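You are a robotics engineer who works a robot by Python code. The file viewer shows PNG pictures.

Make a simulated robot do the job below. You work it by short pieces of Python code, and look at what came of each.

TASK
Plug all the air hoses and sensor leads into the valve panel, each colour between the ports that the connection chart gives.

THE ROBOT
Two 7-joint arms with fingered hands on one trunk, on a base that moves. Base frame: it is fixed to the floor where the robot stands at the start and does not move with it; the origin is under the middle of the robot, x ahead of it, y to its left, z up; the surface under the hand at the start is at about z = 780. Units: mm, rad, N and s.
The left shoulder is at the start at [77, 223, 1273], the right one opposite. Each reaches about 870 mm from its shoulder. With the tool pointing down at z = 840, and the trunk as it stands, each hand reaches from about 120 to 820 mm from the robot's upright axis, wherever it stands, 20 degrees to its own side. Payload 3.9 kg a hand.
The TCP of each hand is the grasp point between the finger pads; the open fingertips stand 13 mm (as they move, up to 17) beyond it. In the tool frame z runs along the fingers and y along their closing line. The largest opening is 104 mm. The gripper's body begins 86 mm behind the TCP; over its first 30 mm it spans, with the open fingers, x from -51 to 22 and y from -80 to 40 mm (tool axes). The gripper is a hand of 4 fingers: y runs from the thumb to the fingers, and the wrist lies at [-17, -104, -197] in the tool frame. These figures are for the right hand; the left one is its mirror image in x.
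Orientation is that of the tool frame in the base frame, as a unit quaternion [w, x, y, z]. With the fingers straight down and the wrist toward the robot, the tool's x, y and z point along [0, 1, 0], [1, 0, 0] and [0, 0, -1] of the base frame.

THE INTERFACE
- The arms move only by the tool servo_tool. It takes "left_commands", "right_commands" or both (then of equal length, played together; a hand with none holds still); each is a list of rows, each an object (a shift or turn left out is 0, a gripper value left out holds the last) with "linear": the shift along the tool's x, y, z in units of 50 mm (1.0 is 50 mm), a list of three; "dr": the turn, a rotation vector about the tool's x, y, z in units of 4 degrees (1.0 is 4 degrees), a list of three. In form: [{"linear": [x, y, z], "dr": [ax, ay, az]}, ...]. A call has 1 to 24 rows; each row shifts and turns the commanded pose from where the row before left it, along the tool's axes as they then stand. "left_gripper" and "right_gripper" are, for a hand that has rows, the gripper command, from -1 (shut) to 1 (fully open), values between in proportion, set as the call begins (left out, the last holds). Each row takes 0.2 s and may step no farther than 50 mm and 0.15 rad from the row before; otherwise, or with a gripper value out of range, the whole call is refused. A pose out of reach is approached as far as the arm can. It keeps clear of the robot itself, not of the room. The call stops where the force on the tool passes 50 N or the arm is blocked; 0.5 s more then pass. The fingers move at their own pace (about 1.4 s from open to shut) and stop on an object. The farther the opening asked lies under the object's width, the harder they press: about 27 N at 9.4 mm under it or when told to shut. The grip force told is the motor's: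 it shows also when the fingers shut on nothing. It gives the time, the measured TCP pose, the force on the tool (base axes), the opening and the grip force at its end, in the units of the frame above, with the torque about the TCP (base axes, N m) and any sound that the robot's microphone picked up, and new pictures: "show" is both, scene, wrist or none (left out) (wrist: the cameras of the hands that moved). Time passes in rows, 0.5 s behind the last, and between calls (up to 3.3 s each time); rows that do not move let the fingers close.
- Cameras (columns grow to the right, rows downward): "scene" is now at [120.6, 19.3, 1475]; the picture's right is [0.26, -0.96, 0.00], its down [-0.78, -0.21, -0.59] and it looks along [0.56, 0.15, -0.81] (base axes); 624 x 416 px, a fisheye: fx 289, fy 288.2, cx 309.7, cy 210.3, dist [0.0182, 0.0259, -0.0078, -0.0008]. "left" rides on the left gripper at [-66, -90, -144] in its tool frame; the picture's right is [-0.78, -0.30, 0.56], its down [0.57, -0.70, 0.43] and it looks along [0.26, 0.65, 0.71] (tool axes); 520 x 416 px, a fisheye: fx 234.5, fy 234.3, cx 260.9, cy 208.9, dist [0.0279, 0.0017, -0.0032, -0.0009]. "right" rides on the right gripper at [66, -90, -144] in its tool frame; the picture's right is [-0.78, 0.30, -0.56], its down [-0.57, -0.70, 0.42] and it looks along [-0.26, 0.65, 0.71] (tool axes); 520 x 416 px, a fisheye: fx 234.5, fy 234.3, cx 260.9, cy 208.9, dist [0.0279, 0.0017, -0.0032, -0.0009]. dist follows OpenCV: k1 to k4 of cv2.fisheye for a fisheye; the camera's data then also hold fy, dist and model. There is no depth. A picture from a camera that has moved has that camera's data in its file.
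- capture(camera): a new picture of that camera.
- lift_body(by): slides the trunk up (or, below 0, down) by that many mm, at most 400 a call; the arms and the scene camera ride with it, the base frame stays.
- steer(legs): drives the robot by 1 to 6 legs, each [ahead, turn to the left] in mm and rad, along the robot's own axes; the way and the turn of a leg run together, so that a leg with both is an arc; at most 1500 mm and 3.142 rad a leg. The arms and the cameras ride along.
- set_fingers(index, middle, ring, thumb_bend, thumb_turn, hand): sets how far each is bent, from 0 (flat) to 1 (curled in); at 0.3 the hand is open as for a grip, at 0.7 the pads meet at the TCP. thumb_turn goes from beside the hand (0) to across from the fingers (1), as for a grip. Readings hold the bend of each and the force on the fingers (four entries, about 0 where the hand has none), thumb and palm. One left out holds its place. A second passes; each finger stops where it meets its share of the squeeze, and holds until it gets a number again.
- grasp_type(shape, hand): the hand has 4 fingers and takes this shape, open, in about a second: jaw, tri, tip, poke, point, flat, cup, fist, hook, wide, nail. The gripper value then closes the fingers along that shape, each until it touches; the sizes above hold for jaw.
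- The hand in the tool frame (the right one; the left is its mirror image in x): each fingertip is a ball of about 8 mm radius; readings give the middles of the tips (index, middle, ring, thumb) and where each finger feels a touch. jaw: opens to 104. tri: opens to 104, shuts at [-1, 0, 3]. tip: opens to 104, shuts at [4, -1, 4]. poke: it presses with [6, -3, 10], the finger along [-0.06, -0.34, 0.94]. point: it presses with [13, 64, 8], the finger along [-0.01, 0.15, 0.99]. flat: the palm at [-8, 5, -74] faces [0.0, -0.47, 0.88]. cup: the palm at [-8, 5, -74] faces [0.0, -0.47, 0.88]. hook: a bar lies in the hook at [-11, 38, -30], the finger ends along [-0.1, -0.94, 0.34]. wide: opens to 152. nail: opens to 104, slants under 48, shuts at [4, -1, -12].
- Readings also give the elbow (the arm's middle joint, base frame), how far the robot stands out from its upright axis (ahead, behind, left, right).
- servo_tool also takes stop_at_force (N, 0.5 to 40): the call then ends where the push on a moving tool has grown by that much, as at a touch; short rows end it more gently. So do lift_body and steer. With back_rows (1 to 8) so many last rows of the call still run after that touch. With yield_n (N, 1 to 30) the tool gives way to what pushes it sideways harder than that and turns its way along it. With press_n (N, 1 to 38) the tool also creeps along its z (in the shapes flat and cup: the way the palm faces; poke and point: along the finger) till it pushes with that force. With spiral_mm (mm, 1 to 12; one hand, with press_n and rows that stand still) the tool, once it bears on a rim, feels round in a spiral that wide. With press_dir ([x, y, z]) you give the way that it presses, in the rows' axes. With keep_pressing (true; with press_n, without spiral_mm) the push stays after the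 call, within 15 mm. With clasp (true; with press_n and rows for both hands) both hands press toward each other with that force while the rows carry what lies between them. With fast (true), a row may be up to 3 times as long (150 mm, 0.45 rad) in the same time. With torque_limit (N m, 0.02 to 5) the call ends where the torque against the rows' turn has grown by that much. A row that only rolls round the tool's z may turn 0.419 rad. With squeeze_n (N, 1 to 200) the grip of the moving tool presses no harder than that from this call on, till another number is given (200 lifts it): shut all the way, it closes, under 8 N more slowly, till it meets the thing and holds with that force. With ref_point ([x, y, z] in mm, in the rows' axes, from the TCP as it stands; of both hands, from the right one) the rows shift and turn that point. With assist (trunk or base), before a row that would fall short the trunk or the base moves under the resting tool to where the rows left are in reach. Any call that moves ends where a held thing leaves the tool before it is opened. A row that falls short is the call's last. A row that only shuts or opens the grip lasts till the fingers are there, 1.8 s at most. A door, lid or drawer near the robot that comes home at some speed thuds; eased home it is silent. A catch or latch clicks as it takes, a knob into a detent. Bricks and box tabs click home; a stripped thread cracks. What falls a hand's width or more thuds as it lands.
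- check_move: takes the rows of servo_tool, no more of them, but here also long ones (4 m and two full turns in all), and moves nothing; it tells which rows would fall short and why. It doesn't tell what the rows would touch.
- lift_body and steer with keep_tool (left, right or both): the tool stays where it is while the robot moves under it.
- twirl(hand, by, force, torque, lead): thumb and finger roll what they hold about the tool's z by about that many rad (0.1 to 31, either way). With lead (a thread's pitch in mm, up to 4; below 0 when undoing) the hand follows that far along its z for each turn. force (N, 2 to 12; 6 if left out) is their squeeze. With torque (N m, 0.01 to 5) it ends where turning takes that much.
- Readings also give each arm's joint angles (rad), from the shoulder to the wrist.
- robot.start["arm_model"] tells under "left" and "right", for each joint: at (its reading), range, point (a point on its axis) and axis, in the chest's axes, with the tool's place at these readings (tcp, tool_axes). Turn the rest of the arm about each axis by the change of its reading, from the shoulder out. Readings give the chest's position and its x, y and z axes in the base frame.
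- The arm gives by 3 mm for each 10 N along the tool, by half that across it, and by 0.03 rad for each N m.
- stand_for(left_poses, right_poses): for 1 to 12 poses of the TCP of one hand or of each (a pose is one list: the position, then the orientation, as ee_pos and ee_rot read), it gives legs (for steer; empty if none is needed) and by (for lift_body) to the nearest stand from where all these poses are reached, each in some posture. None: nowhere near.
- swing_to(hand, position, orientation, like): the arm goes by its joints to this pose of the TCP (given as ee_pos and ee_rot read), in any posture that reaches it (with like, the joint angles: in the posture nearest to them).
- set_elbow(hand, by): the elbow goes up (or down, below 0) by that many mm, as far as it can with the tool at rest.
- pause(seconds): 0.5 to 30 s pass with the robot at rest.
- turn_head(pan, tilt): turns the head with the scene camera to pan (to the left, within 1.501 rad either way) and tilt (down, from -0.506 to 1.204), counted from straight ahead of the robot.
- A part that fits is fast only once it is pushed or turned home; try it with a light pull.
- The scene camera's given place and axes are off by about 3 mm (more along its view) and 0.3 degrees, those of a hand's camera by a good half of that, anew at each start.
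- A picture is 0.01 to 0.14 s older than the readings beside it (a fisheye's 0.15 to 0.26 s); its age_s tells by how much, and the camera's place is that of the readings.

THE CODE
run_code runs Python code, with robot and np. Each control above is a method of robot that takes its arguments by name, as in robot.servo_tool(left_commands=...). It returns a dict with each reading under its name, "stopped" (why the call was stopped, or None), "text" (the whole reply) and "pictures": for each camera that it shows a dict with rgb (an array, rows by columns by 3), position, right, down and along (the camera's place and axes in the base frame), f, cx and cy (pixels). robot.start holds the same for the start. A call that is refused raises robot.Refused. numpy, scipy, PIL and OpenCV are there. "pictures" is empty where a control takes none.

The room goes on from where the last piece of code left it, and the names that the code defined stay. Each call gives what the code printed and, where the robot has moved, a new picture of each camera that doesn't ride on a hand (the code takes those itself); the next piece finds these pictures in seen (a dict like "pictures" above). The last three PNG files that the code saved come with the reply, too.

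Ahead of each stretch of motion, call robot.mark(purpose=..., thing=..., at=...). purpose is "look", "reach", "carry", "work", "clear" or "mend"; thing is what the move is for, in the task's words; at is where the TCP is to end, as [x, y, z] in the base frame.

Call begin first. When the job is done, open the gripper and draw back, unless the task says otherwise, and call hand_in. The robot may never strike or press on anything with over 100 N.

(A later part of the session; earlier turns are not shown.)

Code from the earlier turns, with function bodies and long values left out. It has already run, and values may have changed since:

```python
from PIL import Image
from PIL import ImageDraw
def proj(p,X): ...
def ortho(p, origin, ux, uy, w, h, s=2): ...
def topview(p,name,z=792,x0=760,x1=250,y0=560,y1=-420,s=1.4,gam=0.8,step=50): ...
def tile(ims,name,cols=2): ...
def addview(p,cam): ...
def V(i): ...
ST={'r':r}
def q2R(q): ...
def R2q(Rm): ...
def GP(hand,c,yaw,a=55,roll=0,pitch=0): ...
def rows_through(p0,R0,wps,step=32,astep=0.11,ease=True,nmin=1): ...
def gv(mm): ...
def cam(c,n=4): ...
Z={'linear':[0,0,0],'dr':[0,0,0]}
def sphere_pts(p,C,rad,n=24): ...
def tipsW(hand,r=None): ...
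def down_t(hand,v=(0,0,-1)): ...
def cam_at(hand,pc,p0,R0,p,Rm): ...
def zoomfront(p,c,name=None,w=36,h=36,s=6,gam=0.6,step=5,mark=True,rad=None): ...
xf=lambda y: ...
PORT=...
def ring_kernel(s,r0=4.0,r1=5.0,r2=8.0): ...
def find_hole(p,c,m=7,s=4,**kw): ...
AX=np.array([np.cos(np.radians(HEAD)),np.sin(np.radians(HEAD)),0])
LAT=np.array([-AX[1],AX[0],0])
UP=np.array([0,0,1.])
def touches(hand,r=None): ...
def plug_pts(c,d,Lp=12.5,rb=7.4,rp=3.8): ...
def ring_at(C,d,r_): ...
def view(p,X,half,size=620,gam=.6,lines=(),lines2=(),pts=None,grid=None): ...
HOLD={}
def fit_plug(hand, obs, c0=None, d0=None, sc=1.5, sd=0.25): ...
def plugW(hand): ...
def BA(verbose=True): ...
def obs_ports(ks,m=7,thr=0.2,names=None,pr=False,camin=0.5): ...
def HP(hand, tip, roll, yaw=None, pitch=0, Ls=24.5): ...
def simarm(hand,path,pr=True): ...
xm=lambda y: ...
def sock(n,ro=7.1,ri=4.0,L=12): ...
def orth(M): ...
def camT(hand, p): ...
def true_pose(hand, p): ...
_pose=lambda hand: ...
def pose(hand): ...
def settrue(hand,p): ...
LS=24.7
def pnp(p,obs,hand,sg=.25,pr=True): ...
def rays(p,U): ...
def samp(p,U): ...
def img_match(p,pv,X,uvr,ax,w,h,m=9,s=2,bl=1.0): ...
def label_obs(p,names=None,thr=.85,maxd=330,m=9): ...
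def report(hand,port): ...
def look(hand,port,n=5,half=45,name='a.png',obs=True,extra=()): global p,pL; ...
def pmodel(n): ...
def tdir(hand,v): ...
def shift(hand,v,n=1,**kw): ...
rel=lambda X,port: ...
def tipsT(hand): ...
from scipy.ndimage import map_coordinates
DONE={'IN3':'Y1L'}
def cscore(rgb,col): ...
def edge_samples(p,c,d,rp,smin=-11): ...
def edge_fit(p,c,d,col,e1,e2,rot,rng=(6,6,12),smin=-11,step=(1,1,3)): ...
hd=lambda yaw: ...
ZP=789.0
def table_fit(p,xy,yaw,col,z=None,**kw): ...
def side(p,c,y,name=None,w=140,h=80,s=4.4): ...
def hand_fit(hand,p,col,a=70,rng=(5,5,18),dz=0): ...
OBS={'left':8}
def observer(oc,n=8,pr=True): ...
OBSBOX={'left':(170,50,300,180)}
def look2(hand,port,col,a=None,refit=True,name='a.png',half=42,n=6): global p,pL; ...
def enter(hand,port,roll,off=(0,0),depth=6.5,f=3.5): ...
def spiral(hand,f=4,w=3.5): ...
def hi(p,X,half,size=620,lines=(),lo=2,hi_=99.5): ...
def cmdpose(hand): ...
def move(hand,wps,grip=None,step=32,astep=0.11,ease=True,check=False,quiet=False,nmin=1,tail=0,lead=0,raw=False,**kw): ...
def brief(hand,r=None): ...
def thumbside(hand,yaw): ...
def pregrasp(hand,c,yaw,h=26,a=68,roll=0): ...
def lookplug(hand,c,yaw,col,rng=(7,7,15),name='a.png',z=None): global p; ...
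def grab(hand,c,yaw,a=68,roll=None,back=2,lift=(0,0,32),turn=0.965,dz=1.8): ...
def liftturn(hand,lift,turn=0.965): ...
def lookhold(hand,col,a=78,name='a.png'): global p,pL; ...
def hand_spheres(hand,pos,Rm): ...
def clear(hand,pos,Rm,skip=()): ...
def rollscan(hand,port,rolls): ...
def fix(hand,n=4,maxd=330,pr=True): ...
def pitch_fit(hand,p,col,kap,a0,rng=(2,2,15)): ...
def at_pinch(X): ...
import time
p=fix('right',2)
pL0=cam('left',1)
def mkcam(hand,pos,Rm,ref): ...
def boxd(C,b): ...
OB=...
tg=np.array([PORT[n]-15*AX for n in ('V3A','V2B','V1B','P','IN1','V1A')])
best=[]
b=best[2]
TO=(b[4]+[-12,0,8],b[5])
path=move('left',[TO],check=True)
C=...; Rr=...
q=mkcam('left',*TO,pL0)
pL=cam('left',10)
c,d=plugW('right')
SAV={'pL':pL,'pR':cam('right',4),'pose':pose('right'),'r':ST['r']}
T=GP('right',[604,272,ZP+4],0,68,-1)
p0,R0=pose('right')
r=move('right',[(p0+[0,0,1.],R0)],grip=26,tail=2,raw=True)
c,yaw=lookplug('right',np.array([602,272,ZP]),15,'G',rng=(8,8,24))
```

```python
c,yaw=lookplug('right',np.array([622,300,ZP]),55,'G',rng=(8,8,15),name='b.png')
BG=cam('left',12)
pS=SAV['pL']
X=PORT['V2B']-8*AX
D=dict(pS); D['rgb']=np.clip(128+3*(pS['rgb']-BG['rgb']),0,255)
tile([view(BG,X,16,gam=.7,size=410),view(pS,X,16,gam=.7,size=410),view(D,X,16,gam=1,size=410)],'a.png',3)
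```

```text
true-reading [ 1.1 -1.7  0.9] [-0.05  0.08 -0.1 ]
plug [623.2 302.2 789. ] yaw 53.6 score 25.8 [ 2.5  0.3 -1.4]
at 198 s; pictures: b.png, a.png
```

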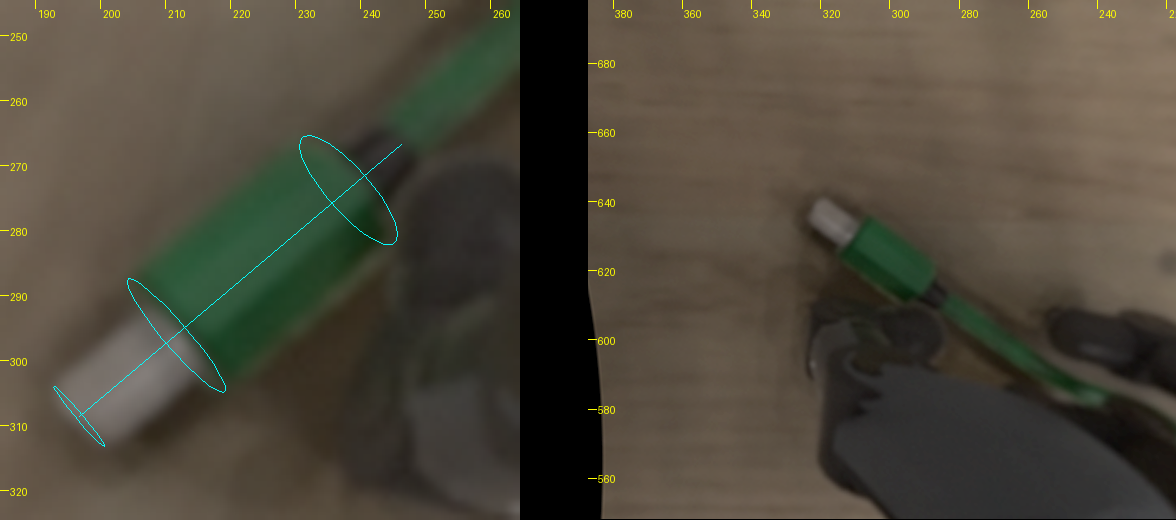

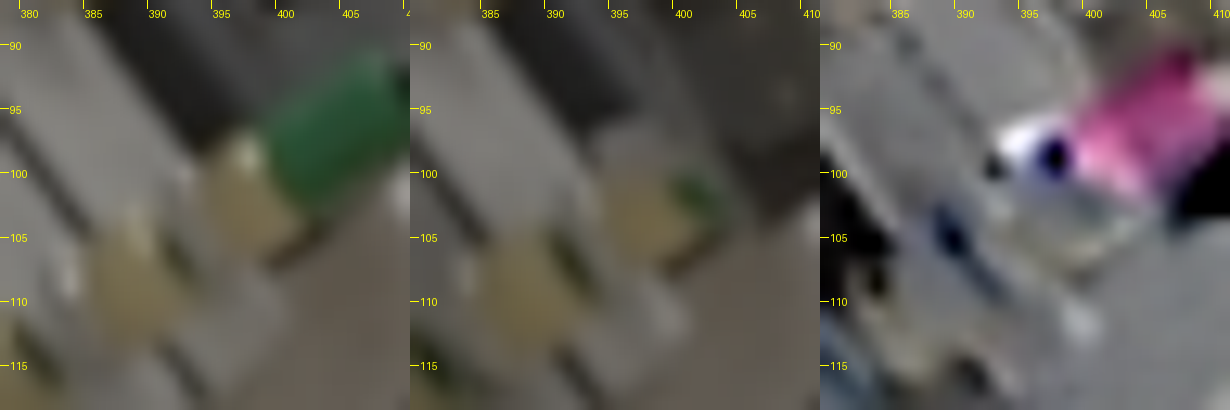

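```python
def nomhold(hand,a=78,kap=-10,back=7):
    sg=1 if hand=='right' else -1; k=np.radians(kap); a=np.radians(a)
    d=np.array([sg*np.sin(a)*np.cos(k),-np.sin(a)*np.sin(k),np.cos(a)]); HOLD[hand]=(np.array([sg*9,-4.3,-13.])+back*d,d)
nomhold('right')
def rollscan(hand,port,rolls,depth=8):
    for roll in rolls:
        T=HP(hand,PORT[port]+depth*AX,roll,Ls=LS); p0,R0=pose(hand); _,path=rows_through(p0,R0,[T])
        o=simarm(hand,path,False); print(port,roll,clear(hand,*T,skip=[port]),'err %.3f chart %.0f margin %.2f'%(o[-1,0],o[:,1].min(),o[-1,2]))
rollscan('right','V2B',[-20,-10,-5,0,10])
for n in ('P','V1B','V1A','V2A','V3A','IN1','IN2'): rollscan('right',n,[-15,0,15,30,45])
print(clear('right',*GP('right',c-7*hd(yaw),yaw,68)))
```

```text
V2B -20 [(9.9, 'cam', 'manifold'), (12.4, 'cam', 'ccyl'), (16.6, 'iDIP', 'V3Bplug')] err 0.000 chart 203 margin 0.23
V2B -10 [(-7.2, 'cam', 'cOUT'), (5.9, 'cam', 'ccyl'), (12.9, 'iDIP', 'V3Bplug')] err 0.000 chart 194 margin 0.27
V2B -5 [(-10.4, 'cam', 'cOUT'), (5.9, 'cam', 'ccyl'), (11.6, 'iDIP', 'V3Bplug')] err 0.000 chart 184 margin 0.30
V2B 0 [(-7.9, 'cam', 'cOUT'), (5.9, 'cam', 'ccyl'), (10.8, 'iDIP', 'V3Bplug')] err 0.000 chart 175 margin 0.34
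V2B 10 [(-3.8, 'cam', 'cS'), (2.5, 'iPIP', 'V3Bplug'), (6.7, 'cam', 'csens')] err 0.000 chart 161 margin 0.42
P -15 [(16.0, 'cam', 'air'), (20.6, 'iPIP', 'V1A'), (27.5, 'cam', 'AIR')] err 0.000 chart 208 margin 0.16
P 0 [(-7.8, 'cam', 'AIR'), (4.9, 'cam', 'air'), (17.3, 'iPIP', 'V1A')] err 0.000 chart 205 margin 0.34
P 15 [(4.9, 'cam', 'air'), (7.8, 'cam', 'AIR'), (16.4, 'iprox', 'V1A')] err 0.000 chart 203 margin 0.42
P 30 [(10.0, 'cam', 'ccyl'), (12.1, 'iPIP', 'V1B'), (15.3, 'iMCP', 'V1A')] err 0.000 chart 197 margin 0.56
P 45 [(5.0, 'cam', 'ccyl'), (6.8, 'cam', 'cS'), (13.0, 'iPIP', 'V1B')] err 0.000 chart 184 margin 0.62
V1B -15 [(8.0, 'cam', 'air'), (8.8, 'cam', 'AIR'), (16.4, 'iPIP', 'V2A')] err 0.000 chart 205 margin 0.26
V1B 0 [(17.0, 'iPIP', 'V2A'), (17.0, 'cam', 'air'), (17.6, 'iDIP', 'V2B')] err 0.000 chart 202 margin 0.32
V1B 15 [(6.0, 'cam', 'ccyl'), (8.5, 'cam', 'cOUT'), (12.0, 'iPIP', 'V2B')] err 0.000 chart 185 margin 0.44
V1B 30 [(-9.3, 'cam', 'cS'), (6.1, 'cam', 'csens'), (9.3, 'cam', 'ccyl')] err 0.000 chart 168 margin 0.59
V1B 45 [(8.2, 'cam', 'cS'), (10.9, 'cam', 'csens'), (13.0, 'iPIP', 'V2B')] err 0.000 chart 160 margin 0.71
V1A -15 [(-2.5, 'cam', 'AIR'), (6.0, 'cam', 'air'), (20.0, 'iDIP', 'V2A')] err 0.000 chart 204 margin 0.13
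V1A 0 [(17.1, 'iDIP', 'V2A'), (17.4, 'cam', 'air'), (22.2, 'cam', 'ccyl')] err 0.000 chart 199 margin 0.21
V1A 15 [(-3.2, 'cam', 'cIN'), (6.1, 'cam', 'ccyl'), (11.9, 'iPIP', 'V2A')] err 0.000 chart 177 margin 0.32
V1A 30 [(7.8, 'cam', 'cIN'), (9.6, 'cam', 'ccyl'), (10.7, 'iPIP', 'V2A')] err 0.000 chart 162 margin 0.47
V1A 45 [(12.6, 'iPIP', 'V2A'), (17.8, 'cam', 'csens'), (22.4, 'cam', 'cS')] err 0.000 chart 155 margin 0.62
V2A -15 [(7.5, 'cam', 'ccyl'), (13.9, 'cam', 'cOUT'), (20.9, 'tIP', 'V1A')] err 0.000 chart 189 margin 0.13
V2A 0 [(6.1, 'cam', 'ccyl'), (11.5, 'cam', 'cS'), (12.0, 'cam', 'cIN')] err 0.000 chart 165 margin 0.23
V2A 15 [(5.2, 'cam', 'cS'), (11.0, 'cam', 'csens'), (12.6, 'iPIP', 'V3A')] err 0.000 chart 150 margin 0.35
V2A 30 [(11.4, 'iPIP', 'V3A'), (22.1, 'cam', 'fcyl'), (25.2, 'cam', 'fIN')] err 0.000 chart 143 margin 0.50
V2A 45 [(-7.0, 'cam', 'fIN'), (6.3, 'cam', 'fcyl'), (13.5, 'iPIP', 'V3A')] err 0.000 chart 131 margin 0.64
V3A -15 [(-5.1, 'cam', 'cS'), (6.0, 'cam', 'csens'), (8.7, 'cam', 'ccyl')] err 0.000 chart 154 margin 0.17
V3A 0 [(-0.2, 'cam', 'cS'), (6.3, 'cam', 'csens'), (20.5, 'tIP', 'V2A')] err 0.000 chart 140 margin 0.28
V3A 15 [(11.1, 'cam', 'fcyl'), (13.5, 'cam', 'fIN'), (23.4, 'tIP', 'V2A')] err 0.000 chart 133 margin 0.41
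V3A 30 [(-8.7, 'cam', 'fIN'), (5.7, 'cam', 'fcyl'), (24.5, 'cam', 'fsens')] err 0.000 chart 119 margin 0.54
V3A 45 [(9.2, 'cam', 'fS'), (13.1, 'cam', 'fsens'), (18.7, 'iDIP', 'V3Bplug')] err 0.000 chart 99 margin 0.67
IN1 -15 [(-1.7, 'cam', 'fOUT'), (5.6, 'cam', 'fcyl'), (17.5, 'iDIP', 'IN2')] err 0.000 chart 126 margin 0.31
IN1 0 [(5.4, 'cam', 'fS'), (5.6, 'cam', 'fcyl'), (12.8, 'cam', 'fsens')] err 0.000 chart 111 margin 0.43
IN1 15 [(-6.9, 'cam', 'fS'), (5.7, 'cam', 'fsens'), (11.4, 'iPIP', 'IN2')] err 0.000 chart 93 margin 0.55
IN1 30 [(10.8, 'iPIP', 'IN2'), (15.8, 'cam', 'gcyl'), (23.6, 'cam', 'gIN')] err 0.000 chart 70 margin 0.67
IN1 45 [(4.0, 'cam', 'gIN'), (5.8, 'cam', 'gcyl'), (12.1, 'iPIP', 'IN2')] err 0.000 chart 43 margin 0.76
IN2 -15 [(7.7, 'cam', 'fS'), (9.9, 'iDIP', 'IN3plug'), (10.3, 'cam', 'fcyl')] err 0.000 chart 102 margin 0.40
IN2 0 [(-2.5, 'cam', 'fS'), (5.7, 'iDIP', 'IN3plug'), (7.2, 'cam', 'fsens')] err 0.000 chart 85 margin 0.52
IN2 15 [(-4.0, 'iPIP', 'IN3plug'), (1.6, 'mPIP', 'IN3hose'), (9.2, 'cam', 'gcyl')] err 0.000 chart 64 margin 0.63
IN2 30 [(-9.5, 'iPIP', 'IN3plug'), (-3.5, 'rPIP', 'IN3hose'), (2.8, 'cam', 'gIN')] err 0.000 chart 39 margin 0.73
IN2 45 [(-10.0, 'iprox', 'IN3plug'), (-4.1, 'cam', 'gS'), (-3.1, 'iprox', 'IN3hose')] err 0.000 chart 11 margin 0.79
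[(19.2, 'rMCP', 'V3Bhose'), (35.3, 'iprox', 'V2B'), (40.4, 'mMCP', 'V3Bplug')]
at 198 s; pictures: none, as the robot has not moved
```

```python
from scipy.special import erf
q=dict(SAV['pL']); q['cx']-=.5; q['cy']+=.55
OBS['left']=addview(q,'left'); OBSBOX['left']=(316,78,366,150)
def setbg(oc,n=8):
    global BGV
    BGV=observer(oc,n)
def pinfit(pO,tip,d,rp=3.9,rng=4.5,show=False,L=9):
    u=proj(pO,tip); e=proj(pO,tip-5*d)-u; sa=np.linalg.norm(e)/5; e/=np.linalg.norm(e); n=np.array([-e[1],e[0]])
    v=tip-pO['position']; w=np.cross(v,d); w/=np.linalg.norm(w); sp=abs((proj(pO,tip+w)-u)@n)
    uu,vv=np.meshgrid(np.arange(int(u[0])-14,int(u[0])+16),np.arange(int(u[1])-14,int(u[1])+16)); P=np.c_[uu.ravel(),vv.ravel()]
    a=(P-u)@e; b=(P-u)@n; m=(a>-5*sa-1)&(a<L*sa)&(abs(b)<rp*sp+rng+.5); P,a,b=P[m],a[m],b[m]
    I=np.asarray(pO['rgb'],float)[P[:,1],P[:,0]]; sh=np.array([BGV['cx']-pO['cx'],BGV['cy']-pO['cy']])
    B=np.stack([map_coordinates(np.asarray(BGV['rgb'],float)[...,k],[P[:,1]+sh[1],P[:,0]+sh[0]],order=3,mode='nearest') for k in range(3)],1)
    gr=np.array([1.02,1,1.]); s2=.8*2**.5; out=[]
    for da in np.arange(-3,3.1,.33)*sa:
        for db in np.arange(-rng,rng+.01,.15):
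            al=(.5+.5*erf((a-da)/s2))*.5*(erf((b-db+rp*sp)/s2)-erf((b-db-rp*sp)/s2))
            A=np.c_[((1-al)[:,None]*B).ravel(),(al[:,None]*gr).ravel(),((al*np.clip((b-db)/(rp*sp),-1,1))[:,None]*gr).ravel()]
            x=np.linalg.solve(A.T@A+1e-6*np.eye(3),A.T@I.ravel()); out.append((np.sqrt(np.mean((A@x-I.ravel())**2)),da,db,x))
    o=min(out,key=lambda o:o[0]); uv=u+o[1]*e+o[2]*n
    if show: print('pinfit rms %.1f (median %.1f) uv'%(o[0],np.median([k[0] for k in out])),uv.round(1),'shift px',round(o[1],1),round(o[2],1),o[3].round(1))
    return uv,o[0]
def tri2(pH,tipH,pO,uv,d):
    # slide the hand camera's tip along its ray till it matches the side view across the pin
    v=tipH-pH['position']; v/=np.linalg.norm(v); u=proj(pO,tipH); e=proj(pO,tipH-5*d)-u; e/=np.linalg.norm(e); n=np.array([-e[1],e[0]])
    k=(proj(pO,tipH+v)-u)@n; t=((uv-u)@n)/k; return tipH+t*v,t
setbg('left')
p0,R0=SAV['pose']; ch,dh=np.array([3.8,-3.9,-12.1]),np.array([.994,.103,-.035]); tip=p0+R0@(ch+LS*dh)
t0=time.time(); uv,_=pinfit(V(OBS['left']),tip,R0@dh,show=True); print(time.time()-t0)
X,t=tri2(SAV['pR'],tip,V(OBS['left']),uv,R0@dh); print(rel(tip,'V2B'),rel(X,'V2B'),t, R0.T@(X-p0))
```

```text
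observer shift [-0.02 -0.49]
pinfit rms 4.5 (median 10.6) uv [393.7  99.8] shift px -1.6 -2.2 [ 1.  56.7 -1. ]
0.2873845100402832
[-13.4   5.    4.7] [-14.   10.1   8.5] -6.369639490347555 [ 29.87731893  -4.7994769  -18.10131587]
at 198 s; pictures: none, as the robot has not moved
```

```python
def measure(hand,port,col,n=2,name='a.png',rng=(5,4,15),side=True):
    global p,pL
    oc='left' if hand=='right' else 'right'
    p=fix(hand,n,pr=False)
    if side: pL=observer(oc,n+1,pr=False)
    p0,R0=pose(hand); ct,dt=HOLD[hand]; c=p0+R0@ct; d=R0@dt
    v=c-p['position']; v/=np.linalg.norm(v); nn=np.cross(d,v); nn/=np.linalg.norm(nn)
    ft=np.array(ST['r'][hand+'_fingertips']); ax=ft[0]-ft[3]; ax/=np.linalg.norm(ax)
    c,d,sc,x=edge_fit(p,c,d,col,d,nn,R0@ax,rng=rng,smin=-6,step=(1.5,1,5)); tip=c+LS*d
    print('handfit score %.1f'%sc,x.round(1),'tip',rel(tip,port))
    pin=(ft[0]+ft[3])/2+[0,0,-.6]; pw=p0+R0@pin
    if side:
        uv,rms=pinfit(pL,tip,d,rp=3.3 if col=='Y' else 3.9,show=True); X,t=tri2(p,tip,pL,uv,d); print('side: t %.1f tip'%t,rel(X,port))
        ax0=c+((pw-c)@d)*d; d=X-ax0; d/=np.linalg.norm(d); c=X-LS*d
    HOLD[hand]=(R0.T@(c-p0),R0.T@d); dt=HOLD[hand][1]
    print('hold c',HOLD[hand][0].round(1),'a %.1f kappa %.1f back %.1f'%(np.degrees(np.arccos(dt[2])),np.degrees(np.arctan2(-dt[1],abs(dt[0]))),(c-pw)@d),'tipT',(HOLD[hand][0]+LS*dt).round(1)); report(hand,port)
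    ims=[view(p,c+15*d,42,size=480,lines=plug_pts(c,d,Lp=LS-12),lines2=pmodel(port)[:1],gam=.5)]
    if side: ims.append(view(pL,c+22*d,int(np.clip(234*30/np.linalg.norm(pL['position']-c),12,40)),size=480,lines=[np.array([c-12*d,c+LS*d]),plug_pts(c,d,Lp=LS-12)[2]],lines2=pmodel(port)[:1]))
    tile(ims,name)
c=np.array([623.2,302.2,789.]); yaw=53.6
robot.mark(purpose='mend',thing='green hose plug, pinch at its rear',at=GP('right',c-6.5*hd(yaw),yaw,68)[0].round().tolist())
p0,R0=pose('right')
r=move('right',[(p0+[2,2,16],R0),pregrasp('right',c-6.5*hd(yaw),yaw,h=20)],step=12,astep=.12)
c,yaw=lookplug('right',c,yaw,'G')
```

```text
t 200.3 pinch [615.2, 300.9, 809.1] F [-0.3, -0.1, 0.8] tips [8.8, 20.2, -12.3] [-0.5, -21.9, -13.2] ff [0.0, 0.1, 0.0, 0.0, 0.1, 0.0] q [0.55, 0.62, -1.16, 1.54, 0.08, -1.18, 2.23] elb [258.0, 67.0, 1071.0]
   err [0.7 0.4 0.1] [-0.2 -0.   0. ]
true-reading [-0.5  0.3  0.2] [-0.01 -0.04 -0.45]
plug [622.9 303.4 789. ] yaw 54.0 score 24.8 [0.8 0.9 0.4]
at 200 s; pictures: scene, a.png
```

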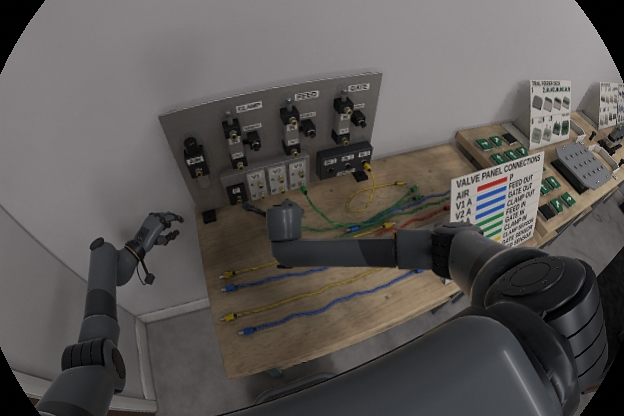

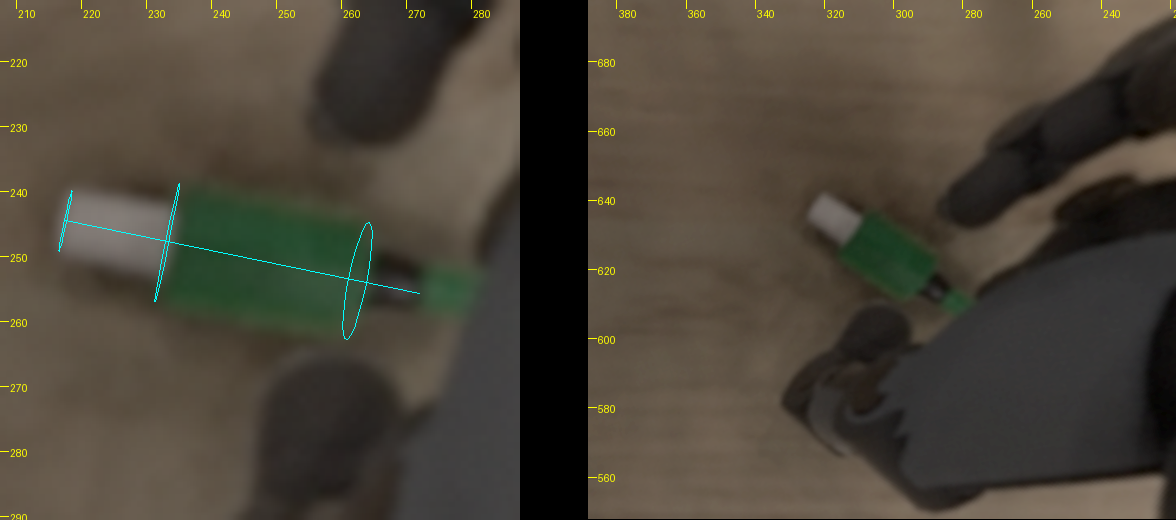

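```python
ok=grab('right',c,yaw,back=6)
nomhold('right',78,-10,6); ROLL=-20
T=HP('right',PORT['V2B']-10*AX,ROLL,Ls=LS)
robot.mark(purpose='carry',thing='green hose plug to V2B',at=T[0].round().tolist())
if ok: ok=liftturn('right',(-3,-3,24))
if ok:
    path=[HP('right',PORT['V2B']-28*AX+[0,12,-10],ROLL*.7,yaw=12,Ls=LS),T]
    r=move('right',path,step=18,astep=.125)
    measure('right','V2B','G')
```

```text
t 202.7 pinch [619.8, 300.4, 787.3] F [-0.12, -0.13, 1.55] tips [9.1, 17.8, -13.2] [1.1, -21.8, -14.1] ff [0.1, 0.0, 0.0, 0.0, 1.6, 0.1] q [0.54, 0.59, -1.18, 1.45, 0.04, -1.1, 2.24] elb [251.0, 74.0, 1064.0]
   > right_touch: [-, -, -, [-5.0, -19.6, -7.5]]
closed: w 8.6 [23.9, 0.0, 0.0, 0.0, 28.3, 0.0]
t 206.6 pinch [616.8, 297.8, 811.4] F [-0.07, -0.53, -0.27] tips [7.8, 8.5, -10.5] [14.5, -15.7, -13.1] ff [10.9, 0.0, 0.0, 0.0, 10.6, 0.0] q [0.54, 0.63, -1.14, 1.55, 0.06, -1.16, 2.21] elb [253.0, 64.0, 1072.0]
   > right_touch: [[10.1, 4.1, -10.7], -, -, [10.5, -11.0, -12.0]]
t 208.7 pinch [637.5, 256.6, 847.3] F [-0.9, 0.3, 0.9] tips [7.8, 8.5, -10.5] [14.5, -15.7, -13.1] ff [10.9, 0.1, 0.0, 0.0, 11.0, 0.1] q [0.77, 0.23, -1.15, 1.01, 0.05, -1.84, 2.39] elb [307.0, 183.0, 1078.0]
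   > right_touch: [[10.1, 3.9, -10.5], -, -, [12.3, -10.9, -12.0]]
   err [-0.2  0.2  0.5] [ 0.1 -0.2 -0.2]
true-reading [-0.9 -2.8 -1.5] [ 0.14 -0.1   0.18]
handfit score 14.2 [1.  0.9 8.5] tip [-10.5  -1.5   2.1]
pinfit rms 4.7 (median 7.8) uv [398.6 102. ] shift px 1.6 0.8 [ 1.  71.6  7.1]
side: t 2.2 tip [-10.2  -3.2   0.8]
hold c [ 15.7  -3.7 -10.8] a 83.0 kappa -13.4 back 4.6 tipT [39.6  2.  -7.8]
tip rel. mouth: along -10.2 left -3.2 up 0.8 | yaw -1.8 pitch 6.1
at 209 s; pictures: scene, a.png
```

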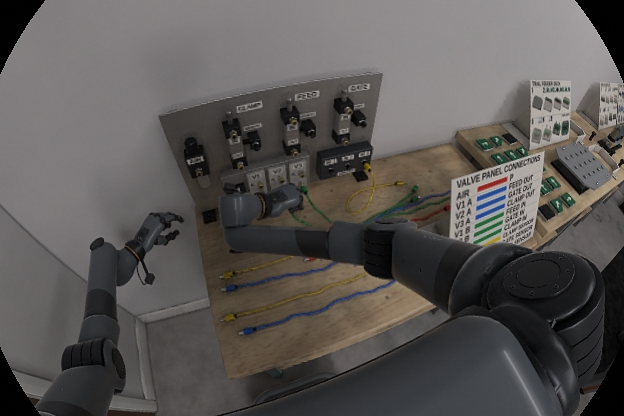

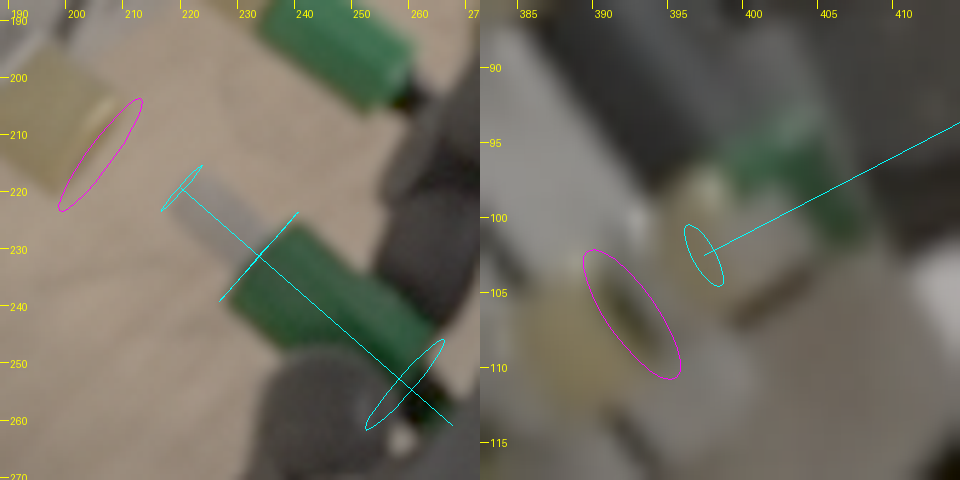

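```python
def enter(hand,port,roll,off=(0,0),depth=11,f=8,pitch=0,yaw=None,ff=1.0):
    o=off[0]*LAT+off[1]*UP; k=dict(Ls=LS,pitch=pitch,yaw=yaw)
    r=move(hand,[HP(hand,PORT[port]+o-2.5*AX,roll,**k)],step=4.5,astep=.04,ease=False,quiet=True,tail=0)
    if r['stopped']: return r
    p0,R0=pose(hand); return shift(hand,(depth+2.5)*AX+ff*UP,7,stop_at_force=f)
print(clear('right',*HP('right',PORT['V2B']+8*AX,ROLL,pitch=3,Ls=LS),skip=['V2B']))
robot.mark(purpose='work',thing='green hose plug into V2B',at=HP('right',PORT['V2B']+12*AX,ROLL,pitch=3,Ls=LS)[0].round().tolist())
r=enter('right','V2B',ROLL,pitch=3)
look2('right','V2B','G',refit=False,n=3); print([rel(t,'V2B') for t in tipsW('right')])
```

```text
[(8.7, 'cam', 'manifold'), (13.4, 'cam', 'ccyl'), (16.0, 'iprox', 'V2A')]
t 210.9 pinch [648.1, 257.1, 848.7] F [-4.6, 0.4, 0.3] tips [7.8, 8.5, -10.5] [12.8, -16.6, -13.0] ff [12.9, 0.0, 0.0, 0.0, 12.0, 0.0] q [0.81, 0.2, -1.16, 0.91, 0.08, -1.8, 2.31] elb [314.0, 201.0, 1084.0]
   > right_touch: [[10.1, 3.9, -10.5], -, -, [10.4, -11.4, -12.8]]
   > stopped in row 5 (right hand): the force on the tool changed by as much as was asked; the commanded pose now l
['V1l', 'V2l', 'IN1l'] pnp n=3 [-0.03  0.01 -0.02] [2.1 0.9 2. ] res [0.1 0.5 0.1]
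true-reading [-0.1 -1.6  0. ] [ 0.    0.02 -0.05]
tip rel. mouth: along 1.3 left -0.2 up 1.6 | yaw -0.1 pitch 2.7
observer shift [ 0.02 -0.04]
[array([-28.4, -11.7,   3.7]), array([-29.4,  13.3,  -2.3])]
at 211 s; pictures: scene, a.png
```

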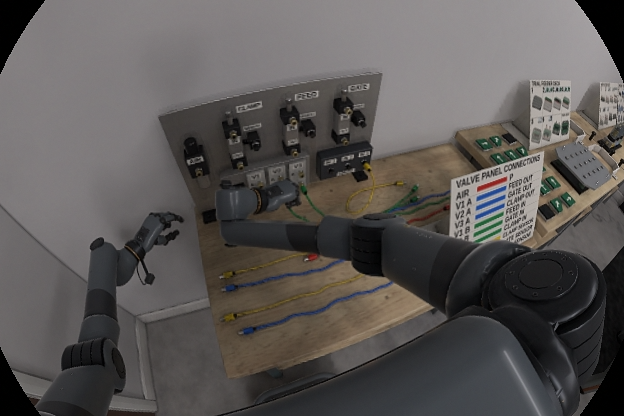

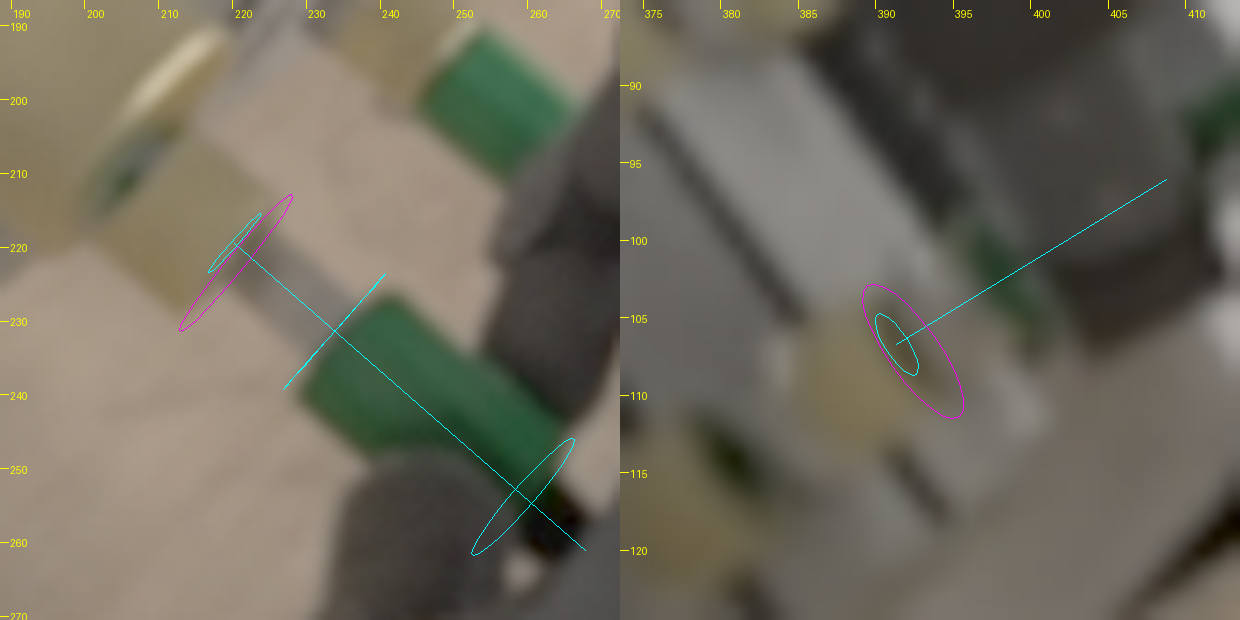

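```python
r=shift('right',-3.5*AX-1.6*UP+.6*LAT,1)
r=shift('right',13*AX,7,stop_at_force=9)
look2('right','V2B','G',refit=False,n=3); print([rel(t,'V2B') for t in tipsW('right')])
```

```text
t 211.6 pinch [646.5, 258.0, 847.2] F [-0.6, -0.1, -0.3] tips [7.8, 8.5, -10.5] [13.5, -16.8, -12.6] ff [11.4, 0.0, 0.1, 0.0, 11.3, 0.1] q [0.81, 0.2, -1.16, 0.92, 0.08, -1.81, 2.31] elb [316.0, 197.0, 1082.0]
   > right_touch: [[9.3, 3.5, -12.0], -, -, [12.5, -10.1, -12.0]]
t 213.2 pinch [647.9, 257.5, 847.1] F [-4.4, 0.5, 0.0] tips [7.9, 8.1, -10.6] [12.8, -16.8, -13.7] ff [12.4, 0.0, 0.0, 0.1, 12.2, 0.0] q [0.81, 0.19, -1.16, 0.91, 0.08, -1.8, 2.31] elb [316.0, 199.0, 1083.0]
   > right_touch: [[9.1, 4.5, -12.4], -, -, [11.9, -11.4, -12.8]]
   > stopped in row 5 (right hand): the force on the tool changed by as much as was asked; the commanded pose now l
['V1l', 'V2l', 'IN1l'] pnp n=3 [ 0.   -0.01 -0.03] [2.1 0.4 2.3] res [0.2 0.4 0.1]
true-reading [ 0.6 -1.7  0.5] [ 0.17 -0.04  0.02]
tip rel. mouth: along 1.7 left 0.1 up 0.6 | yaw -0.0 pitch 2.8
observer shift [ 0.02 -0.07]
[array([-28.6, -11. ,   2.1]), array([-29.7,  14. ,  -3.3])]
at 213 s; pictures: scene, a.png
```

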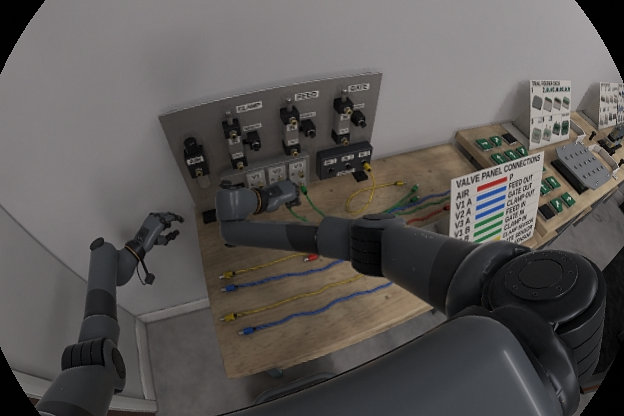

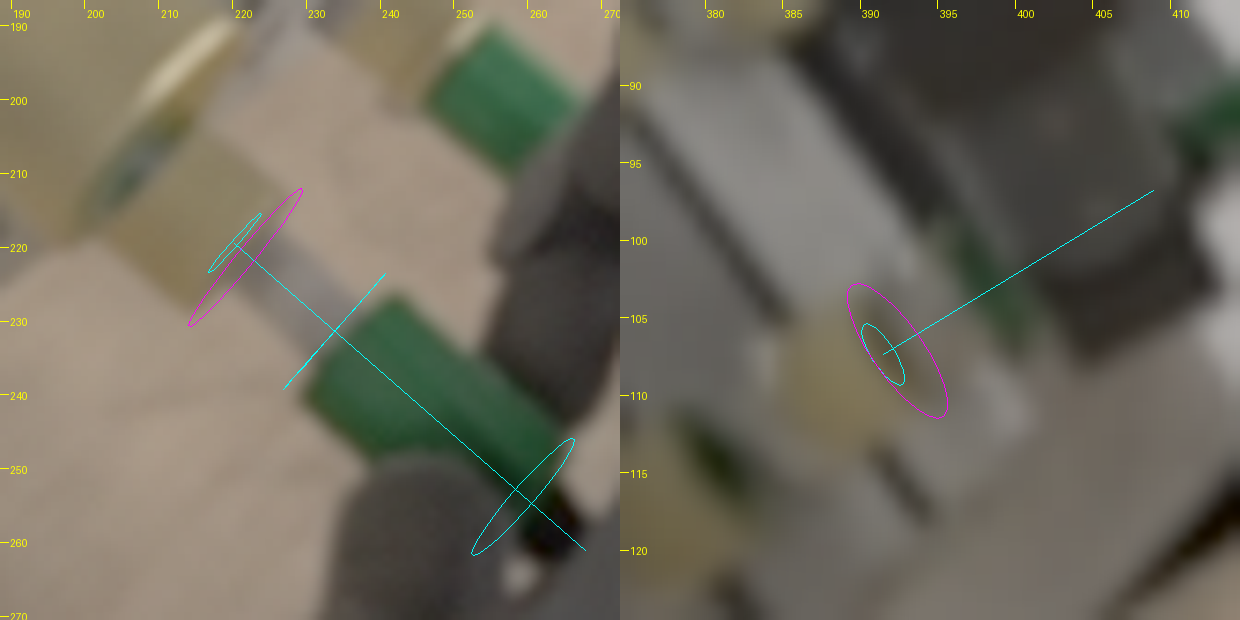

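```python
pL=observer('left',24); p=fix('right',8)
def rect(pp,X,d,w=50,h=36,s=12,gam=.7,ref=None):
    v=X-pp['position']; n=np.cross(d,v); n/=np.linalg.norm(n); n*=np.sign(n[2])
    im=ortho(pp,X+d*w*.4+n*h/2,-d,-n,w,h,s); im=Image.fromarray((255*(np.clip(im,0,255)/255.)**gam).astype(np.uint8)); dr=ImageDraw.Draw(im)
    for k in (-8,-4,0,4,8):
        for x0 in range(0,int(w*s),40): dr.line([x0,(h/2-k)*s,x0+(14 if k==0 else 5),(h/2-k)*s],fill=(0,255,255))
    dr.line([w*.4*s,0,w*.4*s,12],fill=(255,0,255)); return im
X=PORT['V2B']
tile([rect(BGV,X,AX,gam=.55),rect(pL,X,AX,gam=.55),rect(p,X,AX),rect(BGV,PORT['V1B'],AX,gam=.55)],'a.png')
```

```text
observer shift [ 0.02 -0.07]
['V1l', 'V2l', 'IN1l'] pnp n=3 [ 0.   -0.01 -0.03] [2.1 0.4 2.3] res [0.2 0.4 0.1]
true-reading [ 0.6 -1.7  0.5] [ 0.16 -0.04  0.02]
at 213 s; pictures: a.png
```

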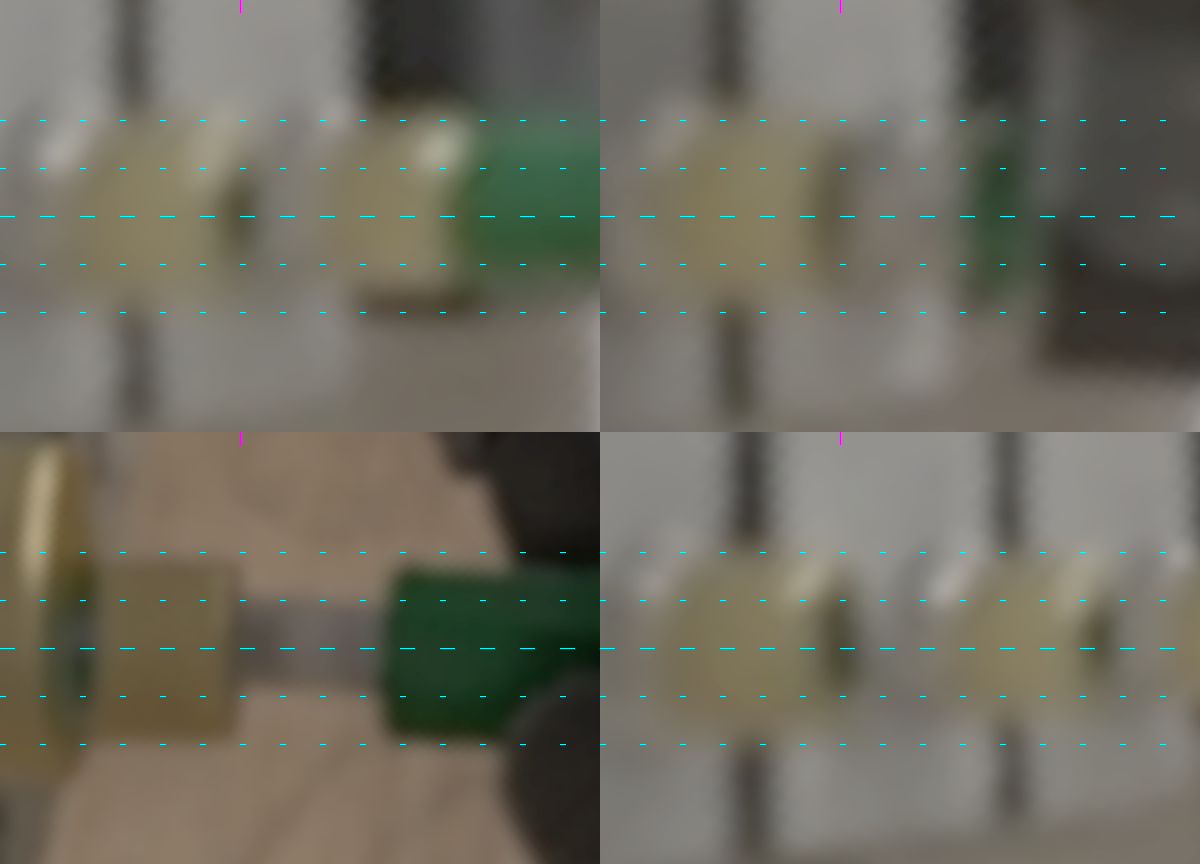

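```python
r=shift('right',9*AX-.3*UP+.3*LAT,3)
p=fix('right',3); pL=observer('left',4)
tile([rect(p,X,AX),rect(pL,X,AX,gam=.55)],'a.png'); print([rel(t,'V2B') for t in tipsW('right')])
```

```text
t 214.2 pinch [656.3, 257.2, 847.5] F [-5.3, 0.5, -0.1] tips [8.2, 8.3, -11.8] [12.8, -16.8, -13.7] ff [12.5, 0.0, 0.0, 0.0, 11.9, 0.0] q [0.83, 0.17, -1.16, 0.84, 0.09, -1.77, 2.31] elb [318.0, 208.0, 1088.0]
   > right_touch: [[8.5, 2.7, -11.8], -, -, [11.2, -11.9, -13.4]]
['V1l', 'V2l', 'IN1l'] pnp n=3 [ 0.08  0.07 -0.01] [ 1.3  0.1 -0.3] res [0.1 0.8 0.1]
true-reading [-0.4 -0.4 -0.3] [0.06 0.03 0.02]
observer shift [ 0.05 -0.17]
[array([-20.1, -10.8,   3.7]), array([-21.3,  13.9,  -2.9])]
at 214 s; pictures: scene, a.png
```

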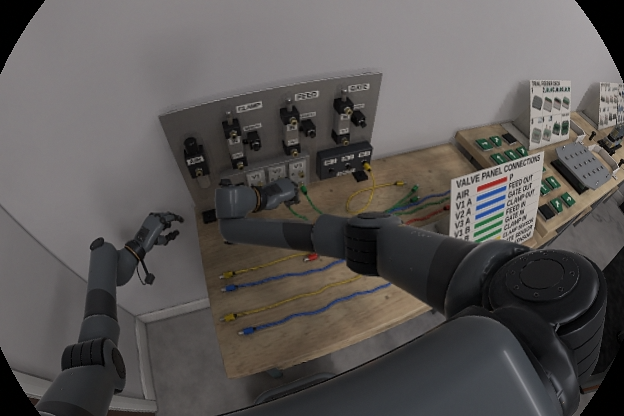

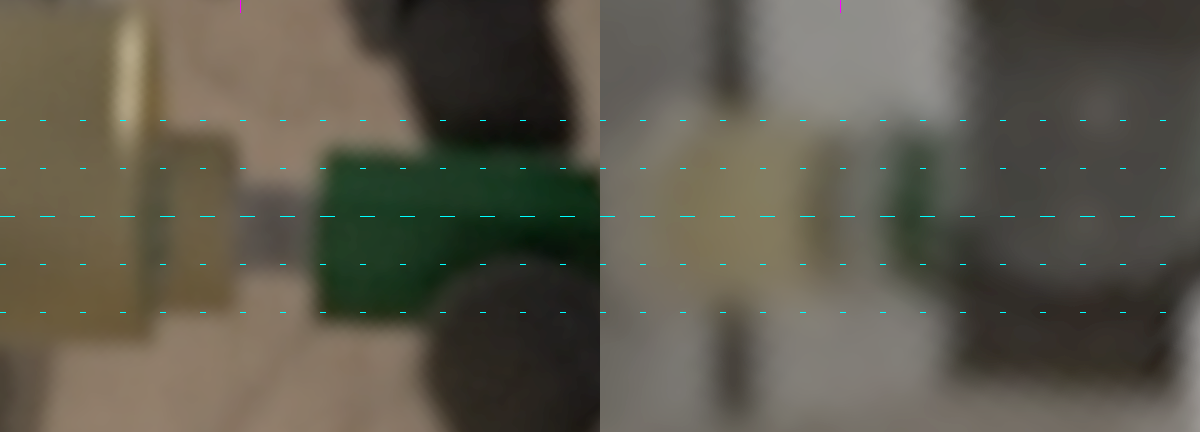

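```python
def mid(hand,port): return np.mean([rel(t,port) for t in tipsW(hand)],0)
def rowsW(hand,vs):
    R0=pose(hand)[1]; return [{'linear':(R0.T@np.array(v,float)/50).tolist()} for v in vs]
def play(hand,vs,**kw):
    r=robot.servo_tool(**{hand+'_commands':rowsW(hand,vs)},**kw); ST['r']=r; brief(hand); return r
def chk(hand,port,n=2,name='a.png'):
    global p,pL
    oc='left' if hand=='right' else 'right'; p=fix(hand,n,pr=False); X=PORT[port]; ims=[rect(p,X-8*AX,AX,w=62,h=34,s=8)]
    if oc in OBS: pL=observer(oc,n,pr=False); ims.append(rect(pL,X-8*AX,AX,w=62,h=34,s=8,gam=.55))
    tile(ims,name); print('tips',[rel(t,port) for t in tipsW(hand)],'mid',mid(hand,port).round(1))
O=np.zeros(3)
r=play('right',[-2*AX,O]+[-4.6*AX]*4,squeeze_n=1)
chk('right','V2B')
```

```text
t 216.2 pinch [638.6, 258.7, 847.5] F [-0.4, 0.3, 0.8] tips [8.2, 5.6, -12.2] [14.5, -14.9, -12.7] ff [0.3, 0.0, 0.0, 0.1, 0.0, 0.1] q [0.78, 0.21, -1.15, 0.96, 0.06, -1.83, 2.31] elb [313.0, 193.0, 1076.0]
   > stopped in row 6 (right hand): the held thing left the tool; the commanded pose is now the measured one
true-reading [-0.1 -0.4  0. ] [ 0.12 -0.07  0.14]
tips [array([-38.5,  -7.2,   3.1]), array([-36.9,  13.3,  -3.1])] mid [-37.7   3.1   0. ]
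at 216 s; pictures: scene, a.png
```

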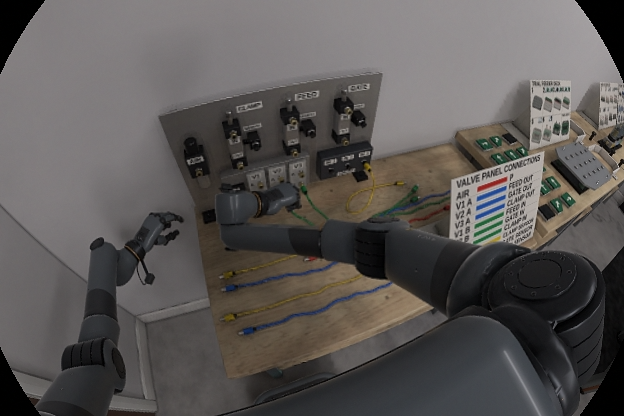

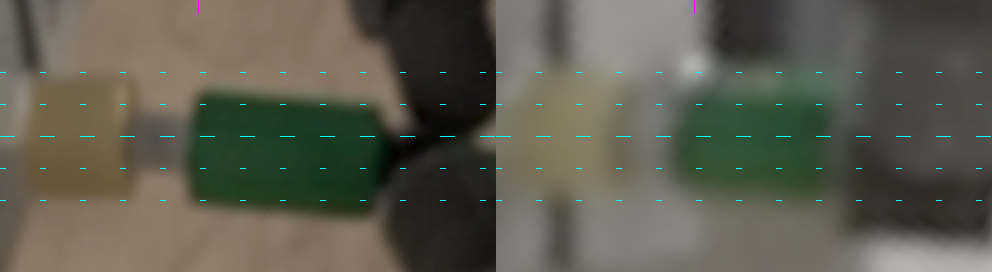

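```python
r=play('right',[-1.5*LAT,O]+[4.7*AX+.75*UP]*4,squeeze_n=200)
chk('right','V2B')
```

```text
t 217.8 pinch [651.5, 256.3, 849.9] F [-16.7, -1.4, 1.7] tips [7.2, 5.7, -13.0] [11.6, -17.1, -12.0] ff [14.4, 0.0, 0.1, 0.0, 4.3, 0.0] q [0.82, 0.18, -1.15, 0.87, 0.07, -1.79, 2.3] elb [320.0, 203.0, 1084.0]
   > right_touch: [[10.7, 1.4, -7.5], -, -, [15.6, -11.7, -7.6]]
   > heard: snap
true-reading [-3.1 -1.2  0.8] [-0.13 -0.   -0.08]
tips [array([-26.6,  -9.3,   6.2]), array([-27. ,  12.3,  -2.3])] mid [-26.8   1.5   2. ]
at 218 s; pictures: scene, a.png
```

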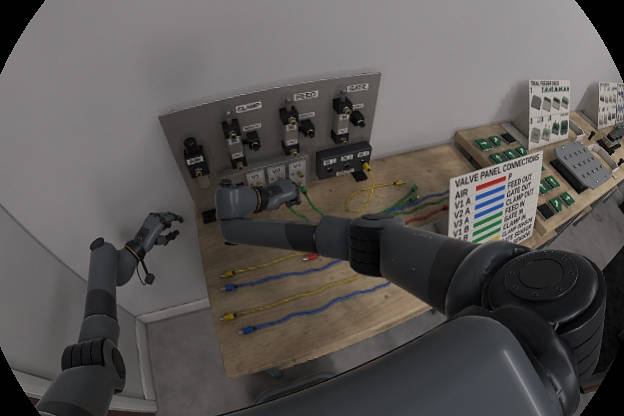

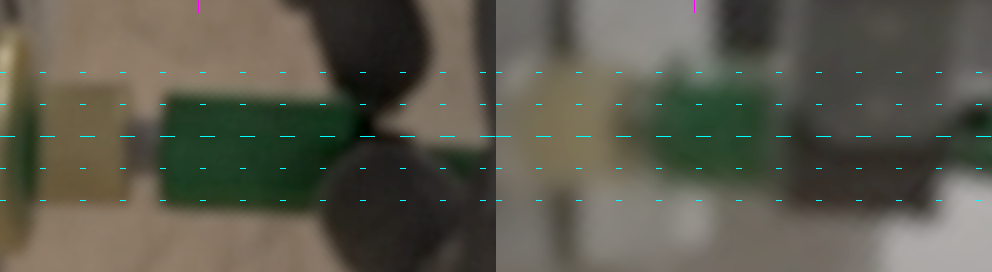

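```python
r=play('right',[3*AX+.3*UP]*2)
chk('right','V2B')
```

```text
t 218.5 pinch [652.5, 255.9, 850.5] F [-25.6, -2.0, 2.0] tips [8.7, 5.1, -12.8] [11.6, -17.1, -12.0] ff [23.0, 0.1, 0.0, 0.0, 6.7, 0.0] q [0.83, 0.17, -1.15, 0.85, 0.08, -1.78, 2.29] elb [317.0, 208.0, 1088.0]
   > right_touch: [[11.5, 1.2, -6.5], -, -, [15.1, -13.2, -6.9]]
true-reading [-1.1  0.3  0.9] [ 0.14 -0.1   0.08]
tips [array([-24.3,  -8.8,   6.5]), array([-26. ,  12. ,  -1.7])] mid [-25.2   1.6   2.4]
at 218 s; pictures: scene, a.png
```

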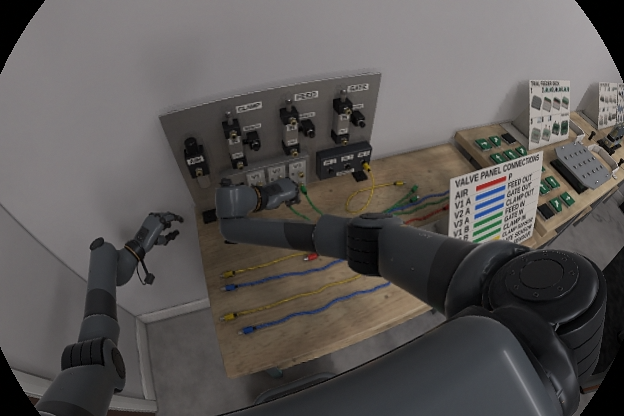

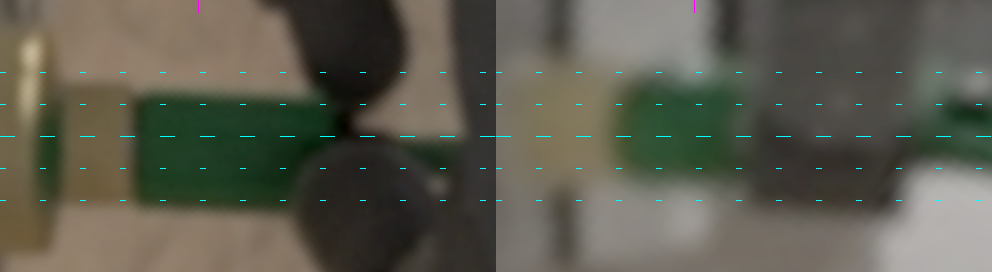

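```python
DONE['V2B']='G2L'
p=cam('right',4); Image.fromarray(np.uint8(255*(p['rgb']/255)**.7)).resize((1040,832)).save('a.png')
pS=cam('scene',4); topview(pS,'b.png',z=786)
```

```text
at 218 s; pictures: a.png, b.png
```

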